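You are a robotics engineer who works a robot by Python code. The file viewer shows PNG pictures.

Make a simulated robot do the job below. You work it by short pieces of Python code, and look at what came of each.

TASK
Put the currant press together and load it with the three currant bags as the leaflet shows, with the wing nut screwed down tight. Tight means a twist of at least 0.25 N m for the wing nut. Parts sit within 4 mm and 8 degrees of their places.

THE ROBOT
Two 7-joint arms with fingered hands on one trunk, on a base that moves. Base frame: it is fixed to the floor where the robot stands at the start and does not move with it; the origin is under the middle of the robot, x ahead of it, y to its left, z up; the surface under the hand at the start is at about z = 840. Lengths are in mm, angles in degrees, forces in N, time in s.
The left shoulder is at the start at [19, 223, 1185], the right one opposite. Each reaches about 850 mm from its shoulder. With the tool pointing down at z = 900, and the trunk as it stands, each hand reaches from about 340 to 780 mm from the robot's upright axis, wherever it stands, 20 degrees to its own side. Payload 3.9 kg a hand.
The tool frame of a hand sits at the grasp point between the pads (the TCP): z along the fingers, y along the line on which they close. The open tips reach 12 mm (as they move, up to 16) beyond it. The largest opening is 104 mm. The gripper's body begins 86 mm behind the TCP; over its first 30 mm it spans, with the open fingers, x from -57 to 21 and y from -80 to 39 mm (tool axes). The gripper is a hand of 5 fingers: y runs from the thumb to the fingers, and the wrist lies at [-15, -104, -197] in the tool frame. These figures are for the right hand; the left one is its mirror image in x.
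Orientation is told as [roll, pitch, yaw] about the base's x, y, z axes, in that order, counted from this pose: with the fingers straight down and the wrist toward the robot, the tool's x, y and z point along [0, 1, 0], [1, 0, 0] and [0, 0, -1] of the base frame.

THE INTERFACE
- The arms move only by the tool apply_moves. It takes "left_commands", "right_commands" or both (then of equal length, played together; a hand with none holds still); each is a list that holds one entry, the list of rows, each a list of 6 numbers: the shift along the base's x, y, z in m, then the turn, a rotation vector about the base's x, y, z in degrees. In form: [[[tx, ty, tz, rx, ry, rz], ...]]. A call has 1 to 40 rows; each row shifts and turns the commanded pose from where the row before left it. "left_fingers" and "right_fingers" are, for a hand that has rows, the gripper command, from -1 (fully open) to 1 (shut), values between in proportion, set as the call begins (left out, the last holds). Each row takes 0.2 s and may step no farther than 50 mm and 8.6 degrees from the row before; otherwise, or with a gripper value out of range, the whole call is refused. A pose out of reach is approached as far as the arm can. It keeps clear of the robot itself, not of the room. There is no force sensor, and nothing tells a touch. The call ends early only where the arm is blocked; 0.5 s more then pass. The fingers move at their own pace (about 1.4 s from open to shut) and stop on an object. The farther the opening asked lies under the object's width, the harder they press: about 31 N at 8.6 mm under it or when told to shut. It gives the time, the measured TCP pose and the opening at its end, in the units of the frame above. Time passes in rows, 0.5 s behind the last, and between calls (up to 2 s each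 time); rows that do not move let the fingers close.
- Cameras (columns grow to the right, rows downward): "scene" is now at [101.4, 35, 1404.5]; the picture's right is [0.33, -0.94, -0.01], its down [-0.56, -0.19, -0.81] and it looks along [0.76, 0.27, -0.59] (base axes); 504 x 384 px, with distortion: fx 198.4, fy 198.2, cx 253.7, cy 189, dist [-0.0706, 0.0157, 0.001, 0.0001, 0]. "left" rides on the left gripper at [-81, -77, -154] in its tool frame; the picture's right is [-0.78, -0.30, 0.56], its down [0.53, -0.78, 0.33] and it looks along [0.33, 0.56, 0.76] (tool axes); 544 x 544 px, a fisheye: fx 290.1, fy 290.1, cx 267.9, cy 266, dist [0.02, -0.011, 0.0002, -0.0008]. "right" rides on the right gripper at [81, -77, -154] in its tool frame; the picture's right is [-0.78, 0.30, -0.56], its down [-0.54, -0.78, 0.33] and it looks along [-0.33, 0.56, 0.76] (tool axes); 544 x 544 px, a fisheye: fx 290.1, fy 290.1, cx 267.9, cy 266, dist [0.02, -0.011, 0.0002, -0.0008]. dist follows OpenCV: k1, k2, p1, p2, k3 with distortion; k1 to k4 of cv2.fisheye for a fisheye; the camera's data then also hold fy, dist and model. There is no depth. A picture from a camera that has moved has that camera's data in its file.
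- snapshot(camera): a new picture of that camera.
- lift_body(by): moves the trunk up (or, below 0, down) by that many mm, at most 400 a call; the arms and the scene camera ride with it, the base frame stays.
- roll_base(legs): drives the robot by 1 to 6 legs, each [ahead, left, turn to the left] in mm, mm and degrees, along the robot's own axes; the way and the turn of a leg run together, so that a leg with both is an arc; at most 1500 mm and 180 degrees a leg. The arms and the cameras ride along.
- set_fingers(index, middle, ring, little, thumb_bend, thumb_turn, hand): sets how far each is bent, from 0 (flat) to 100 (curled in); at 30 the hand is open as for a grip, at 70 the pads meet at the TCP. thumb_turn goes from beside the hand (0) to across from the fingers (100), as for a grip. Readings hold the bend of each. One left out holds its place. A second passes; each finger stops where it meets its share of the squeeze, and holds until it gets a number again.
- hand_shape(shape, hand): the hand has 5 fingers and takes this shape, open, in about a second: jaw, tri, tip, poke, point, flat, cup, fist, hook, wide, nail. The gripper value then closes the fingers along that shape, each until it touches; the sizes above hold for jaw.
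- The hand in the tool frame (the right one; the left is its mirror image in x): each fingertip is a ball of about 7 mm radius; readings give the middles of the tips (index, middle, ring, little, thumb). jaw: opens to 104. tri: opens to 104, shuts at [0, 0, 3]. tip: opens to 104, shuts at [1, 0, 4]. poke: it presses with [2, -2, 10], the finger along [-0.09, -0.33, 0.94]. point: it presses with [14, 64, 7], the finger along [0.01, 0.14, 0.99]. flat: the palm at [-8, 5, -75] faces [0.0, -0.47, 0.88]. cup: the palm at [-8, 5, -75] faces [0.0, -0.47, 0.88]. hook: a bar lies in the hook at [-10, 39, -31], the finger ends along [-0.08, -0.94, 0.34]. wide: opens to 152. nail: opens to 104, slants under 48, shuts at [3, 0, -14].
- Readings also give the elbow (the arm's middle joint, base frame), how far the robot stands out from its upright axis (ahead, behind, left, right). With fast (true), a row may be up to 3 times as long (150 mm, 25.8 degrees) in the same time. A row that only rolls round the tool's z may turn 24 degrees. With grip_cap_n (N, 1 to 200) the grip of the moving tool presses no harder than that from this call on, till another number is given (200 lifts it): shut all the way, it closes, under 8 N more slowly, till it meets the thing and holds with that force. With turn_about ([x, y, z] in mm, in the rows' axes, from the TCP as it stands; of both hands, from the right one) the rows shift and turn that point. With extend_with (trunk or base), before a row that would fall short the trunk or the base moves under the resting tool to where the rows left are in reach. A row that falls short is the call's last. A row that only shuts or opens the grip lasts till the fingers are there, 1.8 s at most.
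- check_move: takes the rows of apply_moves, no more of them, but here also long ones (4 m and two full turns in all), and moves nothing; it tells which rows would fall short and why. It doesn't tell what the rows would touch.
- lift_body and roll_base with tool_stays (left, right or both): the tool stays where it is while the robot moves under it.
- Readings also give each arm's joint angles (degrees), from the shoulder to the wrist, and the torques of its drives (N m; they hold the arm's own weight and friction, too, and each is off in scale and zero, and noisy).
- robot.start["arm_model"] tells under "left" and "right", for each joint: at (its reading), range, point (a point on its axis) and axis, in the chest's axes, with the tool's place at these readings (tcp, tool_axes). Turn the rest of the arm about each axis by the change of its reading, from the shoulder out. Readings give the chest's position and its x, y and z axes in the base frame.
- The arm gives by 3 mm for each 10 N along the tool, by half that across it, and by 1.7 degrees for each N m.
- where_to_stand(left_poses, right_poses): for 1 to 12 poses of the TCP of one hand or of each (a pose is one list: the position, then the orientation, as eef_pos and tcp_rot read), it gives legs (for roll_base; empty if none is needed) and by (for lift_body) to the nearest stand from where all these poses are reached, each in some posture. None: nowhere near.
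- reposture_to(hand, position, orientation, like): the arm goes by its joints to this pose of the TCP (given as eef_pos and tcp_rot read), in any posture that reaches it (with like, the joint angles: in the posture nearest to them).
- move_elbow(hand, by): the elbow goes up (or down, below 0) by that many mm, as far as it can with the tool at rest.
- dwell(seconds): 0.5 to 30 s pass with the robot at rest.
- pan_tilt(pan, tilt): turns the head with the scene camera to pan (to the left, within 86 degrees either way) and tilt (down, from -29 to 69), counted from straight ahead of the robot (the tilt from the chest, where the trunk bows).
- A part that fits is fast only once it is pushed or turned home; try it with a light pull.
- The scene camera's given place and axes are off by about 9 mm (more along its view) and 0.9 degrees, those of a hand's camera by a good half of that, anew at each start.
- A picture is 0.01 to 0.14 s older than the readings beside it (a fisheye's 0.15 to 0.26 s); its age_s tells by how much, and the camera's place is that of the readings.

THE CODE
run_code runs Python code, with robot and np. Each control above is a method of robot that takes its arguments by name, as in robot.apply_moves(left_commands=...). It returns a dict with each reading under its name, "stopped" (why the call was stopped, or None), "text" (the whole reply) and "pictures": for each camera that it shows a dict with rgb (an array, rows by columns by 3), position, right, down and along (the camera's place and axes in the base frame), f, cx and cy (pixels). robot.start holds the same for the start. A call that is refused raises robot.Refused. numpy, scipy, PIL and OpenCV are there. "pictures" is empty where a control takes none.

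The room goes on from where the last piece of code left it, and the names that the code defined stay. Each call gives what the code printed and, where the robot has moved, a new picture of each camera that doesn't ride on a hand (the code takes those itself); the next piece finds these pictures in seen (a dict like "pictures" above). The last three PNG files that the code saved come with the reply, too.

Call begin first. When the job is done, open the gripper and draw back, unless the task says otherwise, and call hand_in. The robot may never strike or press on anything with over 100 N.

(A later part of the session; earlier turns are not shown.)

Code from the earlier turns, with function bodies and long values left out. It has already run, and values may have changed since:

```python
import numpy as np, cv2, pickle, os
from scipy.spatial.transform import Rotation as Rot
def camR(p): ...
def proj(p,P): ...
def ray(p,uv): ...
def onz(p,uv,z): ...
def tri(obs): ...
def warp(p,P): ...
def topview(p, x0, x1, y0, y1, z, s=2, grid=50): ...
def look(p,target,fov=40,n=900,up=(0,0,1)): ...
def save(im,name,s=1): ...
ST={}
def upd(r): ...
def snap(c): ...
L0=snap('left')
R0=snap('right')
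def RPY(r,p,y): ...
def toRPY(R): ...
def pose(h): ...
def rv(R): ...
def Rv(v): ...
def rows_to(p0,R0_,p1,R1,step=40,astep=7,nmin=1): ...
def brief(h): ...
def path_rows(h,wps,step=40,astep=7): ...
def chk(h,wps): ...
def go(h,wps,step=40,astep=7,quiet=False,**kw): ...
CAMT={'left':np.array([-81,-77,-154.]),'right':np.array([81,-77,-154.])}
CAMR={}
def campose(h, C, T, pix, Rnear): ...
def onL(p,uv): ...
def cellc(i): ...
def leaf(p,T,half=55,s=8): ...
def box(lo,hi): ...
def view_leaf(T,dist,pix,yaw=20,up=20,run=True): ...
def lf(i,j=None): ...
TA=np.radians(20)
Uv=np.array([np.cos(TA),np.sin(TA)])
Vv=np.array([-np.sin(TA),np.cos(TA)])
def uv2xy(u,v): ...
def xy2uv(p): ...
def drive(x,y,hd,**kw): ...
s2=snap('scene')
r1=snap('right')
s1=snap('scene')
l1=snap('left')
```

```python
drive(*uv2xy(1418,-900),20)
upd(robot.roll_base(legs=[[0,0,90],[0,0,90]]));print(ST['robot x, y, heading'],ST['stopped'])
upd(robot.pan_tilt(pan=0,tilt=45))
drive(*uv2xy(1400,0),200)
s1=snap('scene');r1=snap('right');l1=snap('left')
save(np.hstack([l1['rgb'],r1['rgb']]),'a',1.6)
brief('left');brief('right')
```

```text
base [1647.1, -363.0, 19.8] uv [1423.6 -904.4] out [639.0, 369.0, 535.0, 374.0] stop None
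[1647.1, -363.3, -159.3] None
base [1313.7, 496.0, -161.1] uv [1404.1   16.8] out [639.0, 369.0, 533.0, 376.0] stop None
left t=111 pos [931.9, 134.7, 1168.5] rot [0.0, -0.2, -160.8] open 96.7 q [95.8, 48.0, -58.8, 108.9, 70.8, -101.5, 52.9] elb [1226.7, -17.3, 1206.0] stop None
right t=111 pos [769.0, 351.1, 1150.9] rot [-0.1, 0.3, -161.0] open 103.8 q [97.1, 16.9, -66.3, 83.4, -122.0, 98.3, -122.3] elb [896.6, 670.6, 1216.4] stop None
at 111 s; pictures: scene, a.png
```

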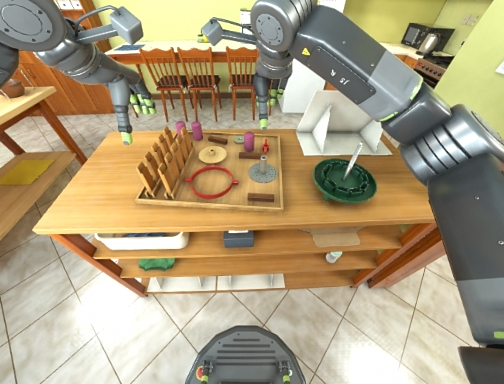

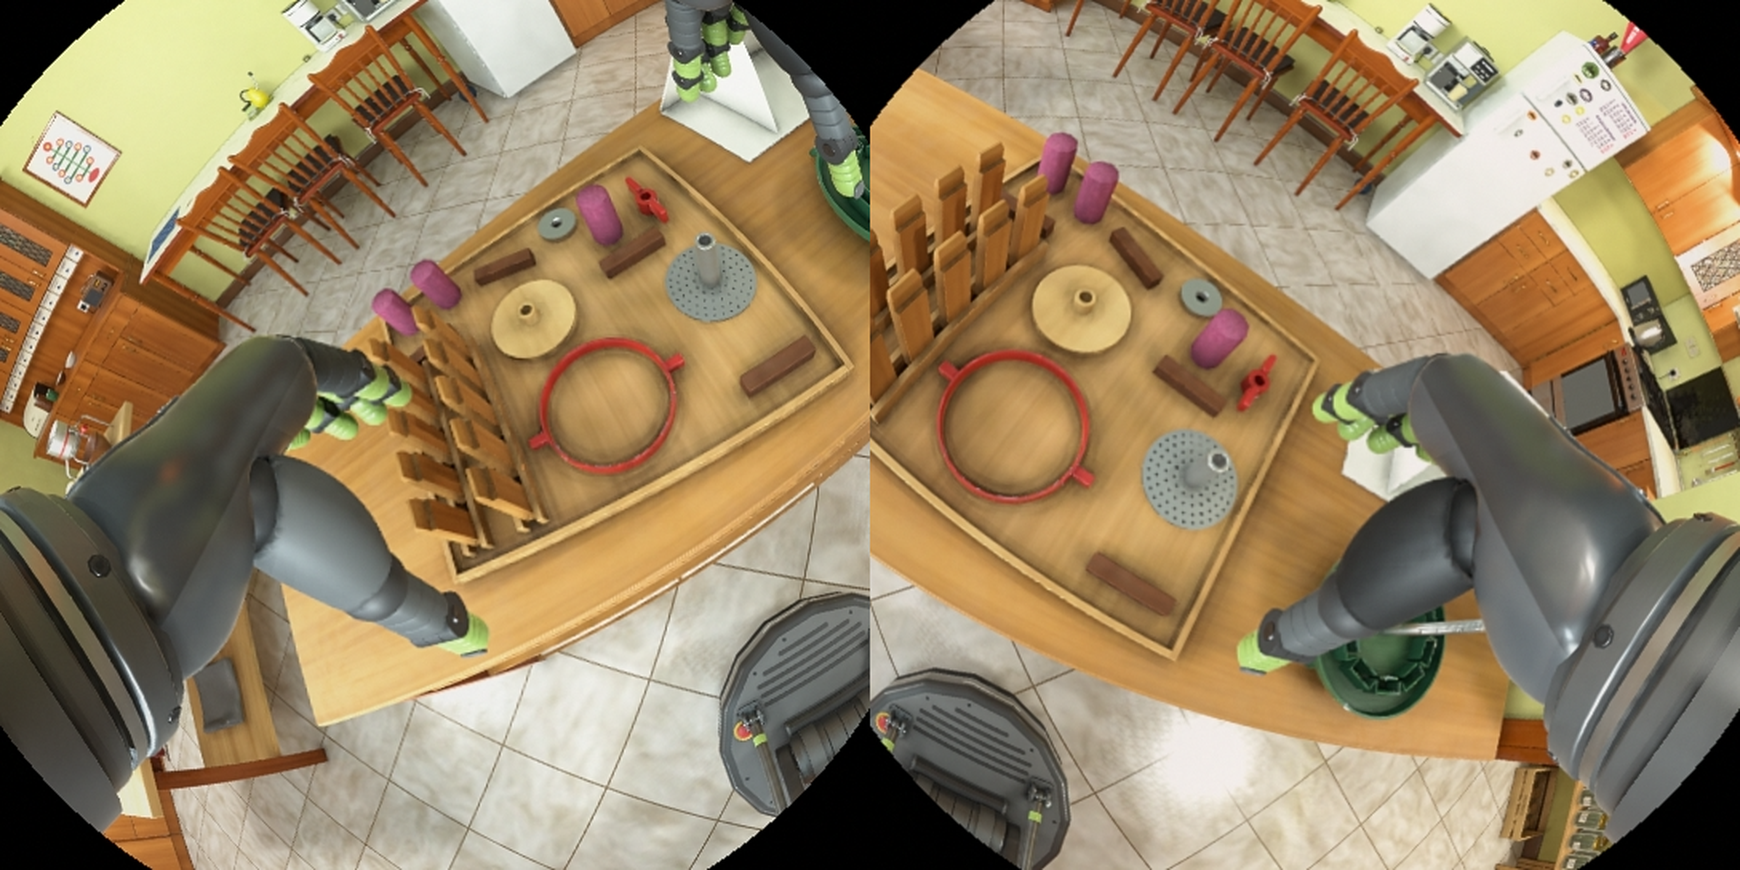

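```python
# working frame W: X ahead (into the table), Y left
WA=200.;WR=Rv([0,0,WA]);WO=np.r_[uv2xy(1400,0),0]
def toW(p): return (np.asarray(p,float)-WO)@WR
def toB(p): return np.asarray(p,float)@WR.T+WO
RAW={}
def upd(r):
    for k,v in r.items():
        if k in('pictures','text'): continue
        RAW[k]=v;ST[k]=v
        if k.endswith('eef_pos') or k.endswith('_elbow') or k=='chest position': ST[k]=toW(v)
        if k.endswith('tcp_rot'): ST[k]=toRPY(WR.T@RPY(*v))
        if k=='chest axes': ST[k]=np.array(v)@WR
        if k=='robot x, y, heading': ST[k]=np.r_[toW([v[0],v[1],0])[:2],(v[2]-WA+180)%360-180]
    return r
upd(dict(ST))
def rowsB(rows): 
    a=np.array(rows,float);return np.hstack([a[:,:3]@WR.T,a[:,3:]@WR.T]).tolist()
def picW(p):
    q=dict(p);q['position']=toW(p['position'])
    for k in('right','down','along'): q[k]=np.array(p[k])@WR
    return q
CAL={'left':np.zeros(6),'right':np.zeros(6)}
def applycal(p,cal=None):
    c=CAL[p['cam']] if cal is None else cal
    R=p['R0']@Rv(c[3:]);p['position']=p['p0']+p['R0']@c[:3]
    p['right'],p['down'],p['along']=R.T
    return p
PICS=[]
def snap(c):
    p=picW(robot.snapshot(camera=c)['pictures'][c]);p['cam']=c
    p['p0']=p['position'].copy();p['R0']=camR(p);p['base']=np.array(ST['robot x, y, heading'])
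    if c!='scene':
        p['tcp'],p['Rt']=pose(c);p['q']=np.array(ST[c+'_joint angles']);p['tips']=np.array(ST[c+'_fingertips']);applycal(p)
    p['id']=len(PICS);PICS.append(p);return p
def brief(h):
    print(h,'t=%.0f'%ST['clock'],'pos',ST[h+'_eef_pos'],'rot',ST[h+'_tcp_rot'],'open',ST[h+'_opening'],'q',np.round(ST[h+'_joint angles']).astype(int),'elb',np.round(ST[h+'_elbow']).astype(int),'stop',ST['stopped'])
def chk(h,wps,pr=True):
    rows=path_rows(h,wps,1e4,170)
    r=robot.check_move(**{h+'_commands':[rowsB(rows)]})
    ok='every row' in r['text']
    if pr and not ok: print(r['text'].split('\n')[0])
    return ok
def play(h,rows,**kw):
    for i in range(0,len(rows),40):
        r=upd(robot.apply_moves(**{h+'_commands':[rowsB(rows[i:i+40])]},**kw))
        if r['stopped']: break
    return r
def go(h,wps,step=40,astep=7,quiet=False,**kw):
    r=play(h,path_rows(h,wps,step,astep),**kw)
    if not quiet or r['stopped']: brief(h)
    return r
def drive(x,y,hd,arc=False,**kw):
    x0,y0,h0=ST['robot x, y, heading'];a=np.radians(h0)
    d=np.array([x-x0,y-y0]);dh=(hd-h0+180)%360-180
    leg=[d@[np.cos(a),np.sin(a)],d@[-np.sin(a),np.cos(a)],0]
    legs=[]
    if np.hypot(*leg[:2])>2: legs.append([float(q) for q in leg])
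    if abs(dh)>0.5: legs.append([0,0,float(dh)])
    if not legs: return
    r=upd(robot.roll_base(legs=legs,**kw))
    print('base',ST['robot x, y, heading'],'stop',r['stopped'])
    return r
brief('left');brief('right');print(ST['robot x, y, heading'],ST['chest position'])
s1=snap('scene');r1=snap('right');l1=snap('left')
save(topview(l1,400,1050,-700,400,845,1),'a');save(topview(r1,400,1050,-700,400,845,1),'b');save(topview(s1,400,1050,-700,400,845,1),'c')
print('washer L0,R0 before',toW([495,163,0]),toW([479,160,0]))
```

```text
left t=111 pos [ 478.2  192.2 1168.5] rot [ 0.  -0.2 -0.8] open 96.7 q [  96   48  -59  109   71 -102   53] elb [ 253  436 1206] stop None
right t=111 pos [ 557.3  -66.9 1150.9] rot [-0.1  0.3 -1. ] open 103.8 q [  97   17  -66   83 -122   98 -122] elb [ 328 -324 1216] stop None
[ -4.1 -16.8  -1.1] [ -22.6  -17.1 1182.6]
washer L0,R0 before [879.1  16.1   0. ] [895.2  13.5   0. ]
at 113 s; pictures: a.png, b.png, c.png
```

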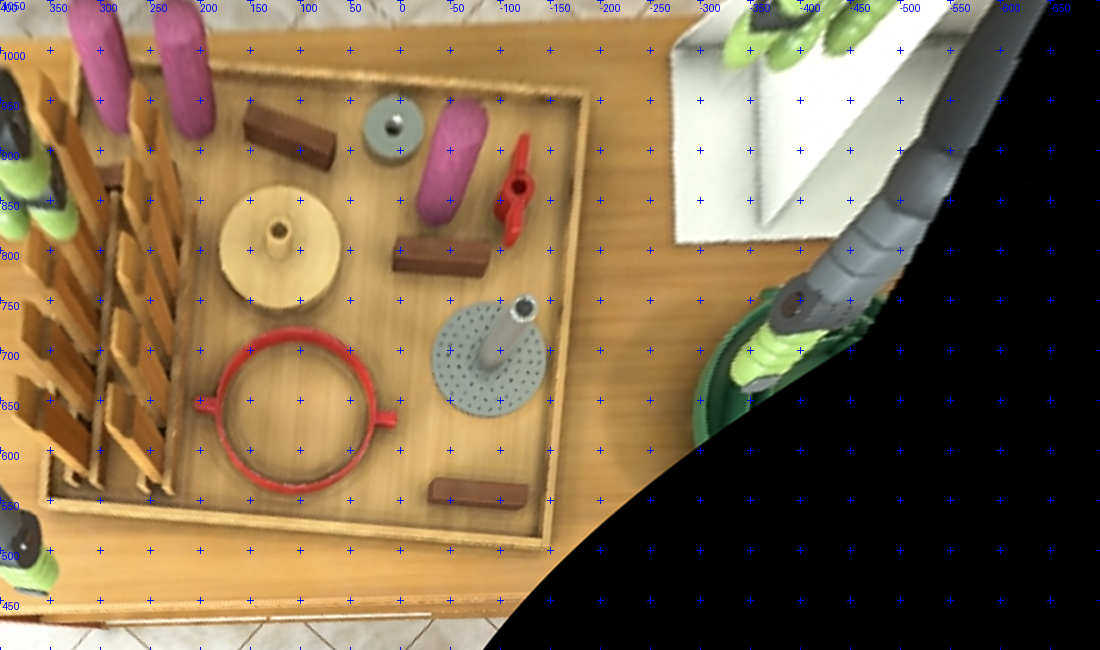

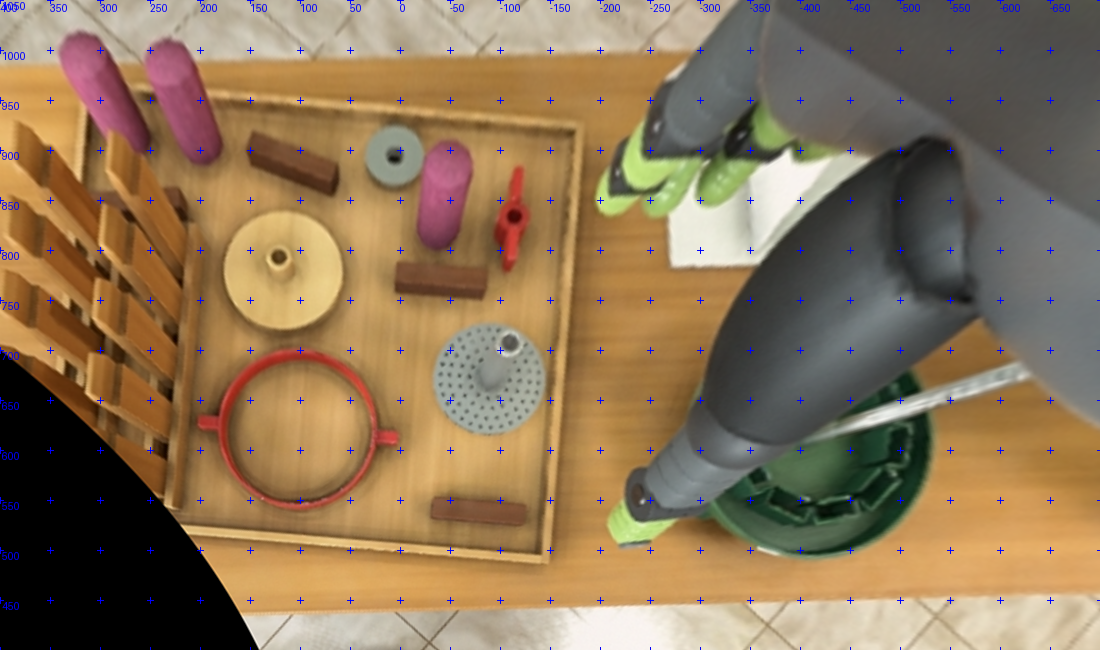

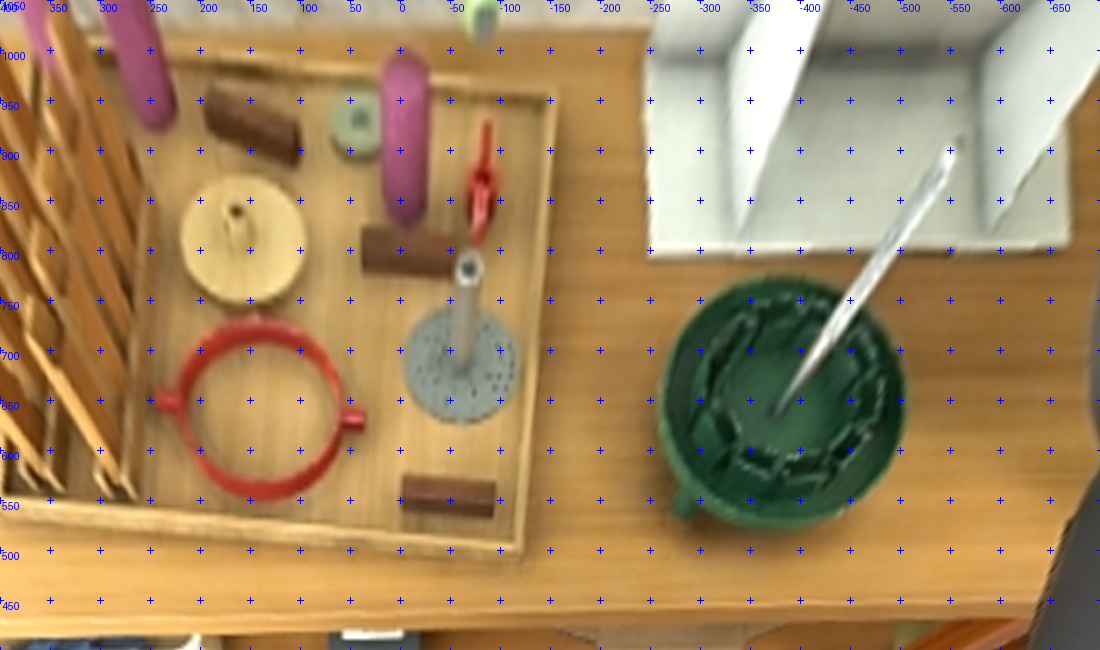

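```python
from scipy.optimize import least_squares
AM=robot.start['arm_model']
def fk(h,q,full=False):
    m=AM[h];R=np.eye(3);t=np.zeros(3);pts=[];axs=[]
    for i in range(7):
        a=np.array(m['axis'][i]);a=a/np.linalg.norm(a);p=np.array(m['point'][i])
        pts.append(R@p+t);axs.append(R@a)
        th=np.radians(q[i]-m['at'][i]);K=np.array([[0,-a[2],a[1]],[a[2],0,-a[0]],[-a[1],a[0],0]])
        Ri=np.eye(3)+np.sin(th)*K+(1-np.cos(th))*K@K
        t=R@(p-Ri@p)+t;R=R@Ri
    P=R@np.array(m['tcp'])+t;Rt=R@np.array(m['tool_axes']).T
    return (P,Rt,np.array(pts),np.array(axs)) if full else (P,Rt)
def chest(): return np.array(ST['chest position']),np.array(ST['chest axes']).T
for h in('left','right'):
    P,R=fk(h,ST[h+'_joint angles']);c,C=chest();print(c+C@P,toRPY(C@R),pose(h)[0],ST[h+'_tcp_rot'])
def ik(h,P,R,q0,it=60,bias=0.0):
    rg=np.array(AM[h]['range']);q=np.array(q0,float);mid=rg.mean(1);half=(rg[:,1]-rg[:,0])/2
    for k in range(it):
        p,r,pts,axs=fk(h,q,True)
        e=np.r_[P-p,Rot.from_matrix(R@r.T).as_rotvec()*200]
        J=np.vstack([np.cross(axs,p-pts).T,axs.T*200])
        Ji=J.T@np.linalg.inv(J@J.T+25*np.eye(6))
        dq=Ji@e
        if bias and k<it-10:
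            x=(q-mid)/half;g=-bias*np.sign(x)*np.abs(x)**7/half*100
            dq+=(np.eye(7)-Ji@J)@g
        m=np.abs(dq).max()
        if m>0.3:dq*=0.3/m
        q=np.clip(q+np.degrees(dq),rg[:,0]+1,rg[:,1]-1)
        if not bias and np.linalg.norm(e)<0.3:break
    return q,np.linalg.norm(e)
def margin(h,q):
    rg=np.array(AM[h]['range']);return np.minimum(q-rg[:,0],rg[:,1]-q).min()
# yaw range of the right hand, following from the present posture, for places in the chest frame
def yawrange(h,P,q0,pitch=0,roll=0):
    q,e=ik(h,P,RPY(roll,pitch,0),q0,60,0.3);out=[]
    if e>2: return None
    for sg in(-1,1):
        qq=q.copy();y=0
        while abs(y)<300:
            q2,e=ik(h,P,RPY(roll,pitch,y+sg*10),qq,25,0.3)
            if e>2 or np.abs(q2-qq).max()>40:break
            y+=sg*10;qq=q2
        out.append(y)
    return out
q0=ST['right_joint angles']
for z in(-200,):
  for x in(400,500,600):
    print(z,x,[(y,yawrange('right',np.array([x,y,z]),q0)) for y in(200,0,-200,-400)])
```

```text
[ 477.8  187.2 1171. ] [ 0.2 -0.2 -0.9] [ 478.2  192.2 1168.5] [ 0.  -0.2 -0.8]
[ 556.2  -69.4 1151.8] [-0.1  0.1 -1. ] [ 557.3  -66.9 1150.9] [-0.1  0.3 -1. ]
-200 400 [(200, [-10, 80]), (0, [-290, 70]), (-200, [-300, 40]), (-400, [-300, 10])]
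-200 500 [(200, [-10, 60]), (0, [-120, 60]), (-200, [-300, 40]), (-400, [-300, 10])]
-200 600 [(200, None), (0, [-80, 40]), (-200, [-120, 30]), (-400, [-130, 10])]
at 113 s; pictures: none, as the robot has not moved
```

```python
def aim(h,T,dist,pix,R):
    p=dict(L0 if h=='left' else R0); p.update(right=CAMR[h][:,0],down=CAMR[h][:,1],along=CAMR[h][:,2])
    v=R@ray(p,np.array(pix,float));return np.asarray(T,float)-dist*v-R@CAMT[h]
go('left',[((330,400,1200),RPY(0,0,20))])
drive(100,80,0)
T=np.array([660,-60,846.])
plan=[(0,0,0,330,(170,250)),(0,0,25,360,(200,130)),(15,0,0,340,(130,330)),(-15,-15,-10,370,(180,200)),(0,15,-40,340,(150,260)),(0,0,-70,380,(220,150)),(10,-10,-100,340,(140,300)),(-10,10,-130,350,(190,200)),(0,0,-160,330,(120,380)),(0,0,-190,340,(160,250))]
wps=[]
for r_,p_,y_,d,pix in plan:
    R=RPY(r_,p_,y_);t=aim('right',T,d,pix,R);wps.append((t,R));print(t,r_,p_,y_)
print(chk('right',wps))
```

```text
left t=117 pos [ 329.3  398.2 1200.5] rot [ 0.1 -0.2 20. ] open 96.7 q [  96   86  -45  121   84 -110   49] elb [  62  531 1197] stop None
base [100.8  79.2   0. ] stop None
[ 582.8 -130.   983.5] 0 0 0
[ 533.4 -255.5  921.2] 0 0 25
[ 674.3 -166.8 1003.4] 15 0 0
[471.4 -81.2 963.8] -15 -15 -10
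[ 591.6 -111.1 1013. ] 0 15 -40
[503.2 107.3 939.9] 0 0 -70
[571.8   3.3 997.1] 10 -10 -100
[ 686.5   65.8 1002.2] -10 10 -130
[ 578.1  -38.6 1020.3] 0 0 -160
[749.    5.  995.4] 0 0 -190
right hand would fall short: row 8, 9, 10 (row 8: joint 6 at its end (1 is at the shoulder); short by 42.0 mm and 13.0 degrees; no clear posture reaches the last pose from here; it does with the base 200.0 mm ahead and 0.0 to the left; with extend_with the robot looks for a place from which the rows are in reach)
False
at 119 s; pictures: scene
```

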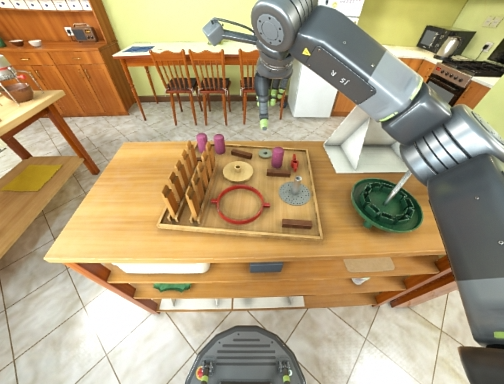

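```python
def aimz(h,T,z,pix,R):
    a=aim(h,T,0,pix,R);b=aim(h,T,100,pix,R);return a+(b-a)*(z-a[2])/(b[2]-a[2])
def tour(h,T,plan,zmin=1010):
    out=[]
    for r_,p_,y_,z,pix in plan:
        R=RPY(r_,p_,y_);t=aimz(h,T,max(z,zmin),pix,R)
        if not chk(h,[(t,R)]): print('skip',t,r_,p_,y_);continue
        go(h,[(t,R)],step=45,astep=8);upd(robot.dwell(seconds=0.5));out.append(snap(h))
    return out
T=np.array([660,-40,846.])
CR=tour('right',T,[(0,0,0,1010,(170,280)),(0,0,25,1030,(150,240)),(15,0,0,1010,(130,330)),(-15,-15,-10,1030,(160,240)),(0,15,-40,1010,(150,260)),(0,-10,-70,1030,(170,260)),(10,-10,-100,1010,(140,300)),(0,0,-120,1010,(120,380)),(0,10,-150,1020,(120,380)),(-10,0,-60,1100,(100,260))])
def sheet(ps,n=4,s=0.7):
    ims=[p['rgb'] if isinstance(p,dict) else np.array(p) for p in ps]
    while len(ims)%n: ims.append(np.zeros_like(ims[0]))
    return np.vstack([np.hstack(ims[i:i+n]) for i in range(0,len(ims),n)])
save(sheet(CR),'a',0.8)
```

```text
right t=124 pos [ 600.6  -93.6 1010.1] rot [-0.1  0.1  0. ] open 103.8 q [  79   46  -69  113 -127   87 -119] elb [ 354 -367 1135] stop None
right t=126 pos [ 613.  -167.9 1029. ] rot [ 0.  -0.1 25. ] open 103.8 q [  78   59  -64  105 -105   71 -161] elb [ 302 -412 1145] stop None
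right t=129 pos [ 674.  -146.  1011.1] rot [15.2 -0.1 -0.2] open 103.8 q [  75   51  -63   95 -114   67 -134] elb [ 330 -388 1129] stop None
right t=131 pos [ 484.4  -40.7 1032.1] rot [-15.2 -14.9  -9.8] open 103.8 q [ 106   26 -100  136 -125  115  -71] elb [ 413 -270 1248] stop None
right t=134 pos [ 593.1  -90.7 1009.5] rot [ -0.1  15.  -39.9] open 103.8 q [ 103   38  -96  100 -103   93  -79] elb [ 387 -326 1232] stop None
right t=137 pos [ 557.6   64.6 1030.9] rot [ -0.1 -10.3 -70. ] open 103.8 q [ 112   -4 -109   82  -90  114  -32] elb [ 426  -95 1289] stop None
right t=138 pos [ 570.1   31.8 1009.1] rot [ 10.2 -10.1 -99.9] open 103.8 q [ 109   -5 -115   74  -81  116   -8] elb [ 429  -95 1273] stop None
right t=140 pos [ 581.5  -77.7 1011.2] rot [  -0.2    0.3 -120.4] open 103.9 q [ 112   14 -119   74  -68  110   -8] elb [ 424 -202 1283] stop None
right t=143 pos [ 551.1  -51.  1018. ] rot [   0.     9.7 -149.9] open 103.9 q [ 117   18 -120   81  -52   99   22] elb [ 409 -226 1306] stop None
right t=147 pos [ 545.3  -41.  1100.8] rot [ -9.9   0.3 -60.2] open 103.9 q [ 131   14 -118   96  -77  102  -56] elb [ 378 -208 1375] stop None
at 147 s; pictures: scene, a.png
```

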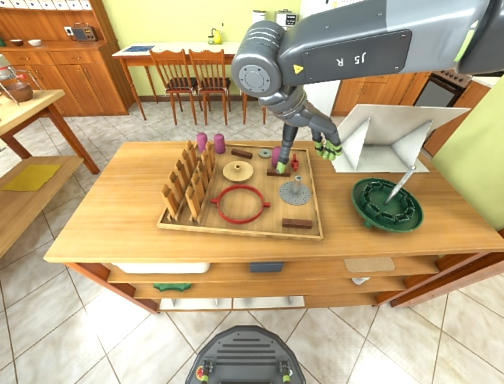

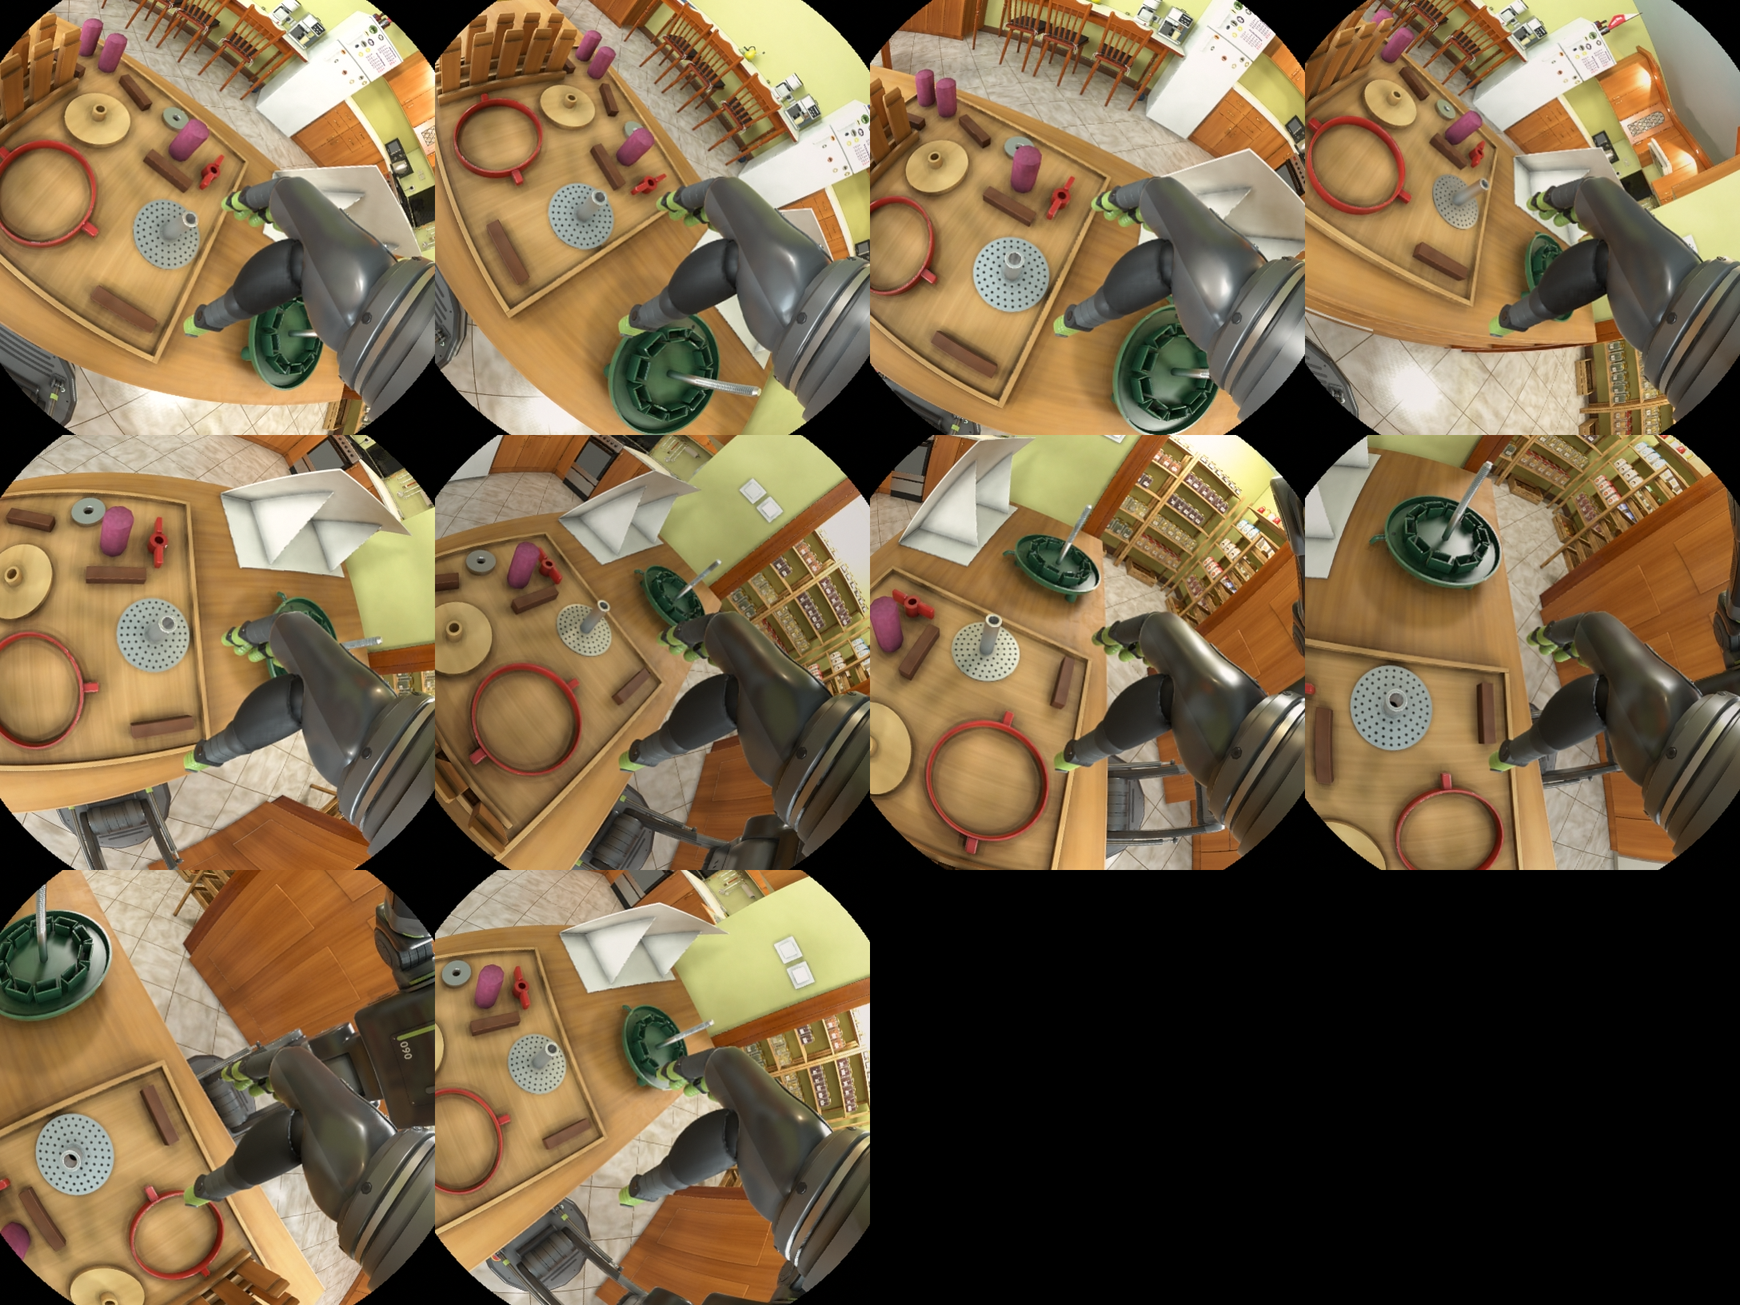

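```python
import scipy.sparse as sp, itertools
def handmask(h):
    m=np.zeros((544,544),np.uint8);cv2.circle(m,(268,266),296,255,-1)
    poly=np.array([(270,235),(350,210),(400,225),(544,310),(544,544),(410,544),(365,400),(250,430),(222,420),(225,395),(300,305),(275,280)])
    if h=='left': poly=np.array([(265,235),(170,200),(120,215),(0,300),(0,544),(130,544),(165,385),(290,420),(315,405),(305,375),(215,285),(262,265)])
    cv2.fillPoly(m,[poly.astype(np.int32)],0);m[:4]=0;m[-4:]=0;m[:,:4]=0;m[:,-4:]=0
    return m
sift=cv2.SIFT_create(contrastThreshold=0.015,enable_precise_upscale=True)
def feats(p):
    if 'kp' not in p:
        k,d=sift.detectAndCompute(cv2.cvtColor(p['rgb'],cv2.COLOR_RGB2GRAY),handmask(p['cam']))
        p['kp']=np.array([q.pt for q in k]);p['ks']=np.array([q.size for q in k]);d=np.sqrt(d/(d.sum(1,keepdims=True)+1e-9));p['des']=d
    return p['kp'],p['des']
def matchpair(a,b,tol):
    ka,da=feats(a);kb,db=feats(b);va=ray(a,ka);vb=ray(b,kb);t=b['position']-a['position']
    n=np.cross(va,t);n/=np.linalg.norm(n,axis=1)[:,None]
    E=np.abs(n@vb.T)*290
    D=np.sqrt(np.maximum(2-2*da@db.T,0));D[E>tol]=9
    j=D.argmin(1);s=np.partition(D,1,axis=1);i=np.arange(len(ka))
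    ok=(s[:,0]<0.75*np.minimum(s[:,1],0.8))&(s[:,0]<0.45)&(D.argmin(0)[j]==i)&(a['ks']<10)
    return i[ok],j[ok]
def tracks(ps,tol,minv=3):
    par={}
    def f(x):
        while par.setdefault(x,x)!=x:x=par[x]
        return x
    for a,b in itertools.combinations(range(len(ps)),2):
        if np.linalg.norm(ps[a]['position']-ps[b]['position'])<1: continue
        for i,j in zip(*matchpair(ps[a],ps[b],tol)):
            par[f((a,tuple(ps[a]['kp'][i])))]=f((b,tuple(ps[b]['kp'][j])))
    G={}
    for x in list(par):G.setdefault(f(x),[]).append(x)
    out=[]
    for g in G.values():
        if len(g)<minv or len({v for v,_ in g})<len(g):continue
        obs=[(ps[v],np.array(u)) for v,u in g]
        X,e=tri(obs)
        d=[np.linalg.norm(X-p['position']) for p,_ in obs]
        if max(e)<tol and 100<min(d)<5000: out.append((X,g))
    return out
def fishproj(Q,p):
    d=p['dist'];r=np.hypot(Q[:,0],Q[:,1])+1e-12;th=np.arctan2(r,Q[:,2])
    td=th*(1+d[0]*th**2+d[1]*th**4+d[2]*th**6+d[3]*th**8)
    return np.stack([p['f']*Q[:,0]/r*td+p['cx'],p['fy']*Q[:,1]/r*td+p['cy']],1)
def bundle(ps,tr,free=('left','right'),sp_=0.4,sr_=0.1,iters=12,verbose=True):
    V=len(ps);N=len(tr)
    vi=np.array([v for _,g in tr for v,_ in g]);pi=np.array([k for k,(_,g) in enumerate(tr) for _ in g]);uv=np.array([u for _,g in tr for _,u in g])
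    hi=np.array([0 if p['cam']=='left' else 1 for p in ps])
    P0=np.array([p['p0'] for p in ps]);RR=np.array([p['R0'] for p in ps]);TC=np.array([p['tcp'] for p in ps])
    def cams(cal,dv):
        c=cal[hi];R=RR@Rv(c[:,3:]);P=P0+np.einsum('vij,vj->vi',RR,c[:,:3])
        D=Rv(dv[:,3:]);return TC+np.einsum('vij,vj->vi',D,P-TC)+dv[:,:3],D@R
    def res(cal,dv,X):
        P,R=cams(cal,dv);Q=np.einsum('nji,nj->ni',R[vi],X[pi]-P[vi]);return fishproj(Q,ps[0])-uv
    cal=np.array([CAL['left'],CAL['right']]);cal0=cal.copy();dv=np.zeros((V,6));X=np.array([x for x,_ in tr]);M=len(vi)
    pw=np.r_[[1/6]*3+[1/1.]*3 if 'left' in free else [1e3]*6,[1/6]*3+[1/1.]*3 if 'right' in free else [1e3]*6,np.tile([1/sp_]*3+[1/sr_]*3,V),np.full(3*N,1e-5)]
    for k,h in enumerate(('left','right')):
        if h in free: cal0[k]=0
    for it in range(iters):
        r=res(cal,dv,X);e=np.linalg.norm(r,axis=1);c=max(0.5,4*0.6**it);w=1/np.sqrt(1+(e/c)**2)/0.4
        I=[];J=[];D=[]
        for k in range(6):
            a=cal.copy();a[:,k]+=1e-3;I.append(np.arange(2*M));J.append(np.repeat(hi[vi]*6+k,2));D.append(((res(a,dv,X)-r)*1e3*w[:,None]).ravel())
            a=dv.copy();a[:,k]+=1e-3;I.append(np.arange(2*M));J.append(np.repeat(12+vi*6+k,2));D.append(((res(cal,a,X)-r)*1e3*w[:,None]).ravel())
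        for k in range(3):
            a=X.copy();a[:,k]+=1e-3;I.append(np.arange(2*M));J.append(np.repeat(12+6*V+pi*3+k,2));D.append(((res(cal,dv,a)-r)*1e3*w[:,None]).ravel())
        A=sp.csr_matrix((np.concatenate(D),(np.concatenate(I),np.concatenate(J))),shape=(2*M,12+6*V+3*N))
        x0=np.r_[(cal-cal0).ravel(),dv.ravel(),np.zeros(3*N)]
        H=(A.T@A+sp.diags(pw**2)).tocsc();g=A.T@(r*w[:,None]).ravel()+pw**2*x0
        import scipy.sparse.linalg as sla
        lu=sla.splu(H);dx=-lu.solve(g)
        cal+=dx[:12].reshape(2,6);dv+=dx[12:12+6*V].reshape(V,6);X+=dx[12+6*V:].reshape(N,3)
    e=np.linalg.norm(res(cal,dv,X),axis=1)
    sd=np.sqrt([lu.solve(np.eye(1,H.shape[0],k)[0])[k] for k in range(12)]).reshape(2,6)
    if verbose:
      with np.printoptions(precision=2):
        print('tracks',N,'obs',M,'median err',np.median(e).round(2),'<1px',(e<1).mean().round(2));print('cal',cal);print('sd',sd);print('dv');print(np.c_[dv,np.bincount(vi,minlength=V)])
    return cal,dv,X,cams(cal,dv)
tr=tracks(CR,10);cal,dv,X,_=bundle(CR,tr,('right',))
CAL['right']=cal[1].copy();[applycal(p) for p in CR]
tr=tracks(CR,2.5);cal,dv,X,_=bundle(CR,tr,('right',))
CAL['right']=cal[1].copy();[applycal(p) for p in CR];
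```

```text
tracks 427 obs 1451 median err 0.21 <1px 0.84
cal [[ 0.    0.    0.    0.    0.    0.  ]
 [-4.74 -2.41 -4.35  0.19  0.29 -0.08]]
sd [[0.   0.   0.   0.   0.   0.  ]
 [0.57 0.43 1.07 0.07 0.06 0.08]]
dv
[[ -0.23   0.61  -0.39   0.05   0.04  -0.01 187.  ]
 [  0.26  -0.07   0.35  -0.05  -0.02  -0.03 180.  ]
 [ -0.15   0.42  -0.05   0.01   0.06  -0.04 215.  ]
 [ -0.26   0.38  -0.    -0.01  -0.1    0.09 110.  ]
 [ -1.04  -0.66   0.09  -0.11  -0.06   0.03 134.  ]
 [  0.3   -0.16   0.46  -0.02  -0.01  -0.   143.  ]
 [ -0.2    0.59  -0.86   0.12  -0.07  -0.11 145.  ]
 [ -0.76  -0.67   0.02  -0.07   0.08   0.03  99.  ]
 [  0.98   0.4   -0.1    0.    -0.12   0.06  86.  ]
 [  1.11  -0.83   0.49   0.04   0.05   0.06 152.  ]]
tracks 440 obs 1464 median err 0.19 <1px 0.9
cal [[ 0.    0.    0.    0.    0.    0.  ]
 [-4.7  -2.36 -4.31  0.18  0.29 -0.08]]
sd [[0.   0.   0.   0.   0.   0.  ]
 [0.57 0.43 1.06 0.07 0.06 0.08]]
dv
[[ -0.12   0.58  -0.59   0.04   0.05  -0.01 212.  ]
 [  0.15  -0.25   0.31  -0.05  -0.02  -0.03 197.  ]
 [ -0.22   0.5    0.02  -0.01   0.06  -0.04 231.  ]
 [ -0.13   0.37  -0.18  -0.01  -0.1    0.08 120.  ]
 [ -0.94  -0.61   0.02  -0.09  -0.06   0.03 120.  ]
 [  0.07  -0.19   0.66  -0.02  -0.01   0.01 146.  ]
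 [ -0.08   0.67  -0.79   0.12  -0.05  -0.1  133.  ]
 [ -0.78  -0.64   0.1   -0.08   0.08   0.01  90.  ]
 [  0.88   0.4   -0.04  -0.01  -0.12   0.04  69.  ]
 [  1.18  -0.83   0.48   0.04   0.04   0.07 146.  ]]
at 147 s; pictures: none, as the robot has not moved
```

```python
go('right',[((620,-90,1030),RPY(0,0,-20))]);upd(robot.dwell(seconds=0.5))
TS=[snap('right')];cmd=[np.zeros(3)]
for d in [(30,0,0),(0,30,0),(-30,0,0),(0,-30,0),(0,0,30),(2,0,0),(2,0,0),(0,2,0),(0,0,-2),(-4,-2,-28)]:
    play('right',[list(np.array(d)/1000)+[0,0,0]]);upd(robot.dwell(seconds=0.5));TS.append(snap('right'));cmd.append(cmd[-1]+d)
ps=CR+TS;tr=tracks(ps,3);cal,dv,X,(P,R)=bundle(ps,tr,('right',),sp_=1.0,sr_=0.15,verbose=False)
cmd=np.array(cmd);rd=np.array([p['tcp'] for p in TS]);vis=rd+dv[len(CR):,:3]
with np.printoptions(precision=2):
    print(cal[1]);a=rd-cmd;b=vis-cmd;print(np.c_[cmd,a-a.mean(0),b-b.mean(0),dv[len(CR):,3:]])
    print(np.array([toRPY(p['Rt']) for p in TS]).T)
    print(np.array([p['Rt'].T@(p['p0']-p['tcp']) for p in TS]).T)
```

```text
right t=151 pos [ 620.5  -88.2 1030. ] rot [ -0.2   0.4 -19.8] open 103.9 q [ 124   34 -123  107 -107   70  -85] elb [ 362 -313 1323] stop None
[-4.17 -1.97 -3.92  0.31  0.26 -0.19]
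[[ 0.    0.    0.   -0.52  0.59 -0.05 -0.01  0.83  0.11  0.07 -0.08  0.04]
 [30.    0.    0.    1.28  1.15 -0.95  1.97  1.34 -1.69  0.09  0.06  0.09]
 [30.   30.    0.    0.19 -0.57 -1.55 -0.24 -0.21 -1.47 -0.05 -0.08 -0.02]
 [ 0.   30.    0.   -1.7  -0.78 -0.85 -2.01 -1.41 -0.67 -0.1  -0.01  0.01]
 [ 0.    0.    0.   -0.54 -0.04 -0.05 -0.73  0.53 -0.69  0.02 -0.06  0.  ]
 [ 0.    0.   30.   -0.13 -0.08  0.75 -1.02  0.42  1.32  0.04  0.05  0.01]
 [ 2.    0.   30.    0.04 -0.55  1.85 -0.2  -1.29  2.19 -0.09  0.08 -0.03]
 [ 4.    0.   30.    0.5  -0.81  0.15  1.2  -1.68  1.04 -0.03 -0.05 -0.03]
 [ 4.    2.   30.   -0.12 -0.14  0.55  0.52  0.2   0.19  0.05 -0.03 -0.07]
 [ 4.    2.   28.   -0.19 -0.32 -0.55 -0.1   0.09 -0.67  0.03 -0.06  0.02]
 [ 0.    0.    0.    1.21  1.56  0.65  0.61  1.17  0.35 -0.    0.03  0.06]]
[[ -0.3  -0.3  -0.3  -0.1  -0.1  -0.1  -0.1  -0.1  -0.1  -0.1  -0.1]
 [  0.3   0.3   0.3   0.2   0.2   0.2   0.2   0.2   0.2   0.2   0.2]
 [-20.  -20.  -20.  -20.1 -20.1 -20.1 -20.1 -20.1 -20.1 -20.1 -20.1]]
[[  79.99   80.39   80.49   81.4    80.1    81.4    81.7    81.89   80.99   81.69   80.  ]
 [ -77.91  -79.01  -77.61  -76.98  -77.48  -76.98  -78.18  -80.18  -78.68  -78.08  -78.17]
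 [-154.12 -155.11 -154.62 -153.97 -155.07 -153.67 -152.77 -153.16 -154.27 -154.87 -153.17]]
at 165 s; pictures: scene
```

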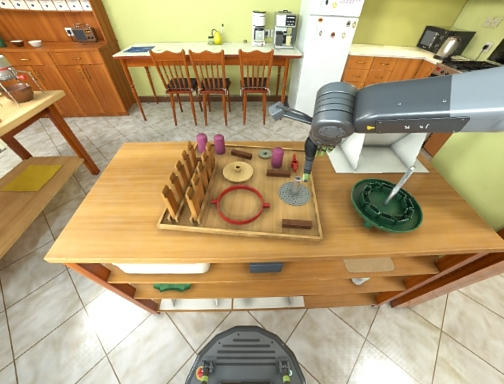

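```python
n0=len(CR)
with np.printoptions(precision=2):
    cen=lambda a:a-a.mean(0)
    print('   vis-cmd | cam reading-cmd | tcp reading-cmd')
    print(np.c_[cen(P[n0:]-cmd),cen(np.array([p['p0'] for p in TS])-cmd),cen(rd-cmd)])
    print(np.c_[cen(np.array([rv(R[n0+i]@R[n0].T) for i in range(len(TS))])),cen(np.array([rv(p['R0']@TS[0]['R0'].T) for p in TS]))])
    for i in range(4):
        upd(robot.dwell(seconds=0.5));p=snap('right');print(p['tcp'],p['p0'],ST['right_joint angles'],ST['chest position'],ST['robot x, y, heading'])
```

```text
vis-cmd | cam reading-cmd | tcp reading-cmd
[[-0.19 -0.07  0.11 -0.46 -0.1  -0.11 -0.52  0.59 -0.05]
 [ 1.2   1.1  -0.54  0.45  1.21 -0.01  1.28  1.15 -0.95]
 [ 0.17 -0.37 -1.19  0.71 -0.9  -1.11  0.19 -0.57 -1.55]
 [-0.85 -1.16 -0.91 -0.54 -0.8  -0.91 -1.7  -0.78 -0.85]
 [-0.6  -0.58  0.35 -0.3  -1.12  0.99 -0.54 -0.04 -0.05]
 [ 0.3   0.3   1.07  1.03 -0.11  0.39 -0.13 -0.08  0.75]
 [ 0.26 -0.35  0.83  0.17  0.11  0.59  0.04 -0.55  1.85]
 [-0.5  -0.03  0.09 -1.18  0.73 -0.71  0.5  -0.81  0.15]
 [ 0.06  0.3   0.51 -0.7   0.04  0.79 -0.12 -0.14  0.55]
 [-0.03  0.65  0.18  0.04  0.31  0.29 -0.19 -0.32 -0.55]
 [ 0.17  0.21 -0.49  0.76  0.63 -0.21  1.21  1.56  0.65]]
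[[-0.01  0.15  0.04 -0.08  0.22  0.01]
 [-0.03  0.14  0.   -0.12  0.07 -0.08]
 [-0.03  0.16  0.    0.02  0.23  0.03]
 [ 0.01 -0.06  0.    0.11 -0.06  0.  ]
 [ 0.03 -0.06  0.    0.01 -0.02  0.01]
 [ 0.   -0.06 -0.01 -0.03 -0.12 -0.01]
 [ 0.01 -0.05 -0.01  0.1  -0.15  0.03]
 [ 0.   -0.06 -0.01  0.03 -0.02  0.03]
 [ 0.   -0.06 -0.01 -0.05 -0.04  0.08]
 [ 0.01 -0.05 -0.01 -0.02  0.   -0.03]
 [ 0.01 -0.05 -0.01  0.02 -0.09 -0.07]]
[ 621.83  -87.53 1031.  ] [ 576.51   14.53 1184.3 ] [124.2, 34.0, -123.6, 106.8, -106.9, 69.0, -84.7] [  78.61   81.88 1183.1 ] [100.66  79.28   0.  ]
[ 621.83  -87.53 1031.  ] [ 576.51   14.53 1184.3 ] [124.2, 34.0, -123.6, 106.8, -106.9, 69.0, -84.7] [  78.61   81.88 1183.1 ] [100.66  79.28   0.  ]
[ 621.83  -87.53 1031.  ] [ 576.51   14.53 1184.3 ] [124.2, 34.0, -123.6, 106.8, -106.9, 69.0, -84.7] [  78.61   81.88 1183.1 ] [100.66  79.28   0.  ]
[ 621.83  -87.53 1031.  ] [ 576.51   14.53 1184.3 ] [124.2, 34.0, -123.6, 106.8, -106.9, 69.0, -84.7] [  78.61   81.88 1183.1 ] [100.66  79.28   0.  ]
at 170 s; pictures: scene
```

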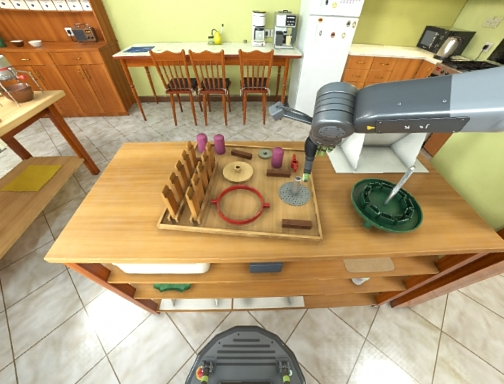

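```python
rp=[p for p in PICS if p['cam']=='right']
CAMT['right']=np.mean([p['Rt'].T@(p['p0']-p['tcp']) for p in rp],0);CAMR['right']=Rot.from_matrix(np.array([p['Rt'].T@p['R0'] for p in rp])).mean().as_matrix()
Mx=np.diag([-1,1,1.]);CAMT['left']=Mx@CAMT['right'];CAMR['left']=Mx@CAMR['right']@Mx
print(np.round(CAMT['right'],2).tolist(),np.round(CAMR['right'],4).tolist(),np.round(CAMR['left'],4).tolist())
def fuse(p):
    if p.get('fused') or p['cam']=='scene':return p
    h=p['cam'];Rt=Rot.from_matrix(np.array([p['Rt'],p['R0']@CAMR[h].T])).mean().as_matrix()
    t=(p['tcp']+p['p0']-Rt@CAMT[h])/2
    p['tcp'],p['Rt']=t,Rt;p['p0']=t+Rt@CAMT[h];p['R0']=Rt@CAMR[h];p['fused']=True
    return applycal(p)
for p in PICS:fuse(p)
_snap0=snap
def snap(c): return fuse(_snap0(c))
go('right',[((600,-100,1120),RPY(0,0,0))])
drive(100,-230,0)
T=np.array([600,-410,880.])
for r_,p_,y_,z,pix in [(0,0,0,1070,(150,300)),(0,0,-45,1070,(150,300)),(0,0,-90,1070,(150,300)),(0,0,-140,1070,(150,300)),(0,0,-190,1070,(150,300)),(0,0,25,1070,(150,300))]:
    print(aimz('right',T,z,pix,RPY(r_,p_,y_)))
```

```text
[80.89, -77.77, -154.07] [[-0.7768, -0.5339, -0.3339], [0.2946, -0.7768, 0.5567], [-0.5565, 0.3341, 0.7607]] [[-0.7768, 0.5339, 0.3339], [-0.2946, -0.7768, 0.5567], [0.5565, 0.3341, 0.7607]]
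right t=173 pos [ 598.  -100.  1118.5] rot [-0.1  0.   0.3] open 103.9 q [ 133   44 -117  109  -96   66 -115] elb [ 310 -356 1334] stop None
base [  97.1 -227.6   -0.3] stop None
[ 567.8 -469.3 1070. ]
[ 535.3 -429.1 1070. ]
[ 540.7 -377.8 1070. ]
[ 586.6 -343.9 1070. ]
[ 642.  -357.2 1070. ]
[ 595.8 -477.3 1070. ]
at 176 s; pictures: scene
```

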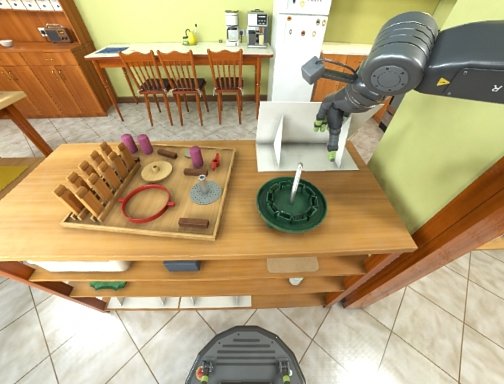

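```python
print('spindle top',tri([(CR[7],np.array((226,35.))),(CR[1],np.array((402,486.))),(CR[4],np.array((475,256.)))]))
# wall switch
print('switch',tri([(CR[5],(np.array((757,493.))-(435,435))/0.8),(CR[9],(np.array((789,949.))-(435,870))/0.8)]))
s=snap('scene');print('door frame foot',onz(s,np.array((343,305.)),0),'table corner',onz(s,np.array((418,248.)),840))
```

```text
spindle top (array([ 607.9, -374.8, 1035.9]), [1.7, 1.0, 2.1])
switch (array([ 712.4, -719.7, 1247.4]), [2.6, 2.9])
door frame foot [ 480.7 -795.4    0. ] table corner [ 453.6 -732.1  840. ]
at 178 s; pictures: none, as the robot has not moved
```

```python
sel=X[(X[:,1]<-600)&(X[:,1]>-1100)&(X[:,2]>700)]
print(sel[np.argsort(sel[:,0])])
brief('right');print(ST['stands out'])
upd(robot.pan_tilt(pan=-55,tilt=20));s=snap('scene');save(s,'a',2)
p=snap('right');save(p,'b',2)
```

```text
[[ -400.6  -843.2   811.5]
 [  408.8  -648.    708.4]
 [  815.9  -680.3   839.8]
 [  837.8  -618.7   886. ]
 [  893.6  -655.9  1017.5]
 [  943.6  -676.9  1082.6]
 [  944.6  -753.   1078.1]
 [  964.9  -833.6  1069.3]
 [  965.9  -835.3  1078.2]
 [ 1239.1  -685.5   886.9]
 [ 2799.2  -898.3  1078. ]
 [ 2821.2  -977.8  1256.5]
 [ 2838.1  -917.1  1154.2]
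 [ 2839.1 -1045.1  1180.7]
 [ 2841.5  -631.3  1142.2]
 [ 2841.9  -916.6  1015.3]
 [ 2851.5  -972.1  1121.8]
 [ 2852.9  -995.   1046.7]
 [ 2853.3  -942.1  1123.5]
 [ 2856.  -1079.1  1370.6]
 [ 2862.5  -781.   1400.7]
 [ 2864.  -1027.9  1153.7]
 [ 2868.8  -978.8  1147.2]
 [ 2873.7  -730.3  1090.8]
 [ 2874.2 -1034.6  1197.5]
 [ 2875.7 -1035.5  1079.2]
 [ 2880.5  -870.1  1091.3]
 [ 2888.  -1089.8   832.6]
 [ 4041.9  -627.6  1172.7]]
right t=176 pos [ 595.  -414.6 1119.7] rot [ 0.   0.  -0.2] open 103.9 q [ 133   44 -117  109  -96   66 -115] elb [ 306 -671 1336] stop None
[575.0, 369.0, 618.0, 515.0]
at 182 s; pictures: scene, a.png, b.png
```

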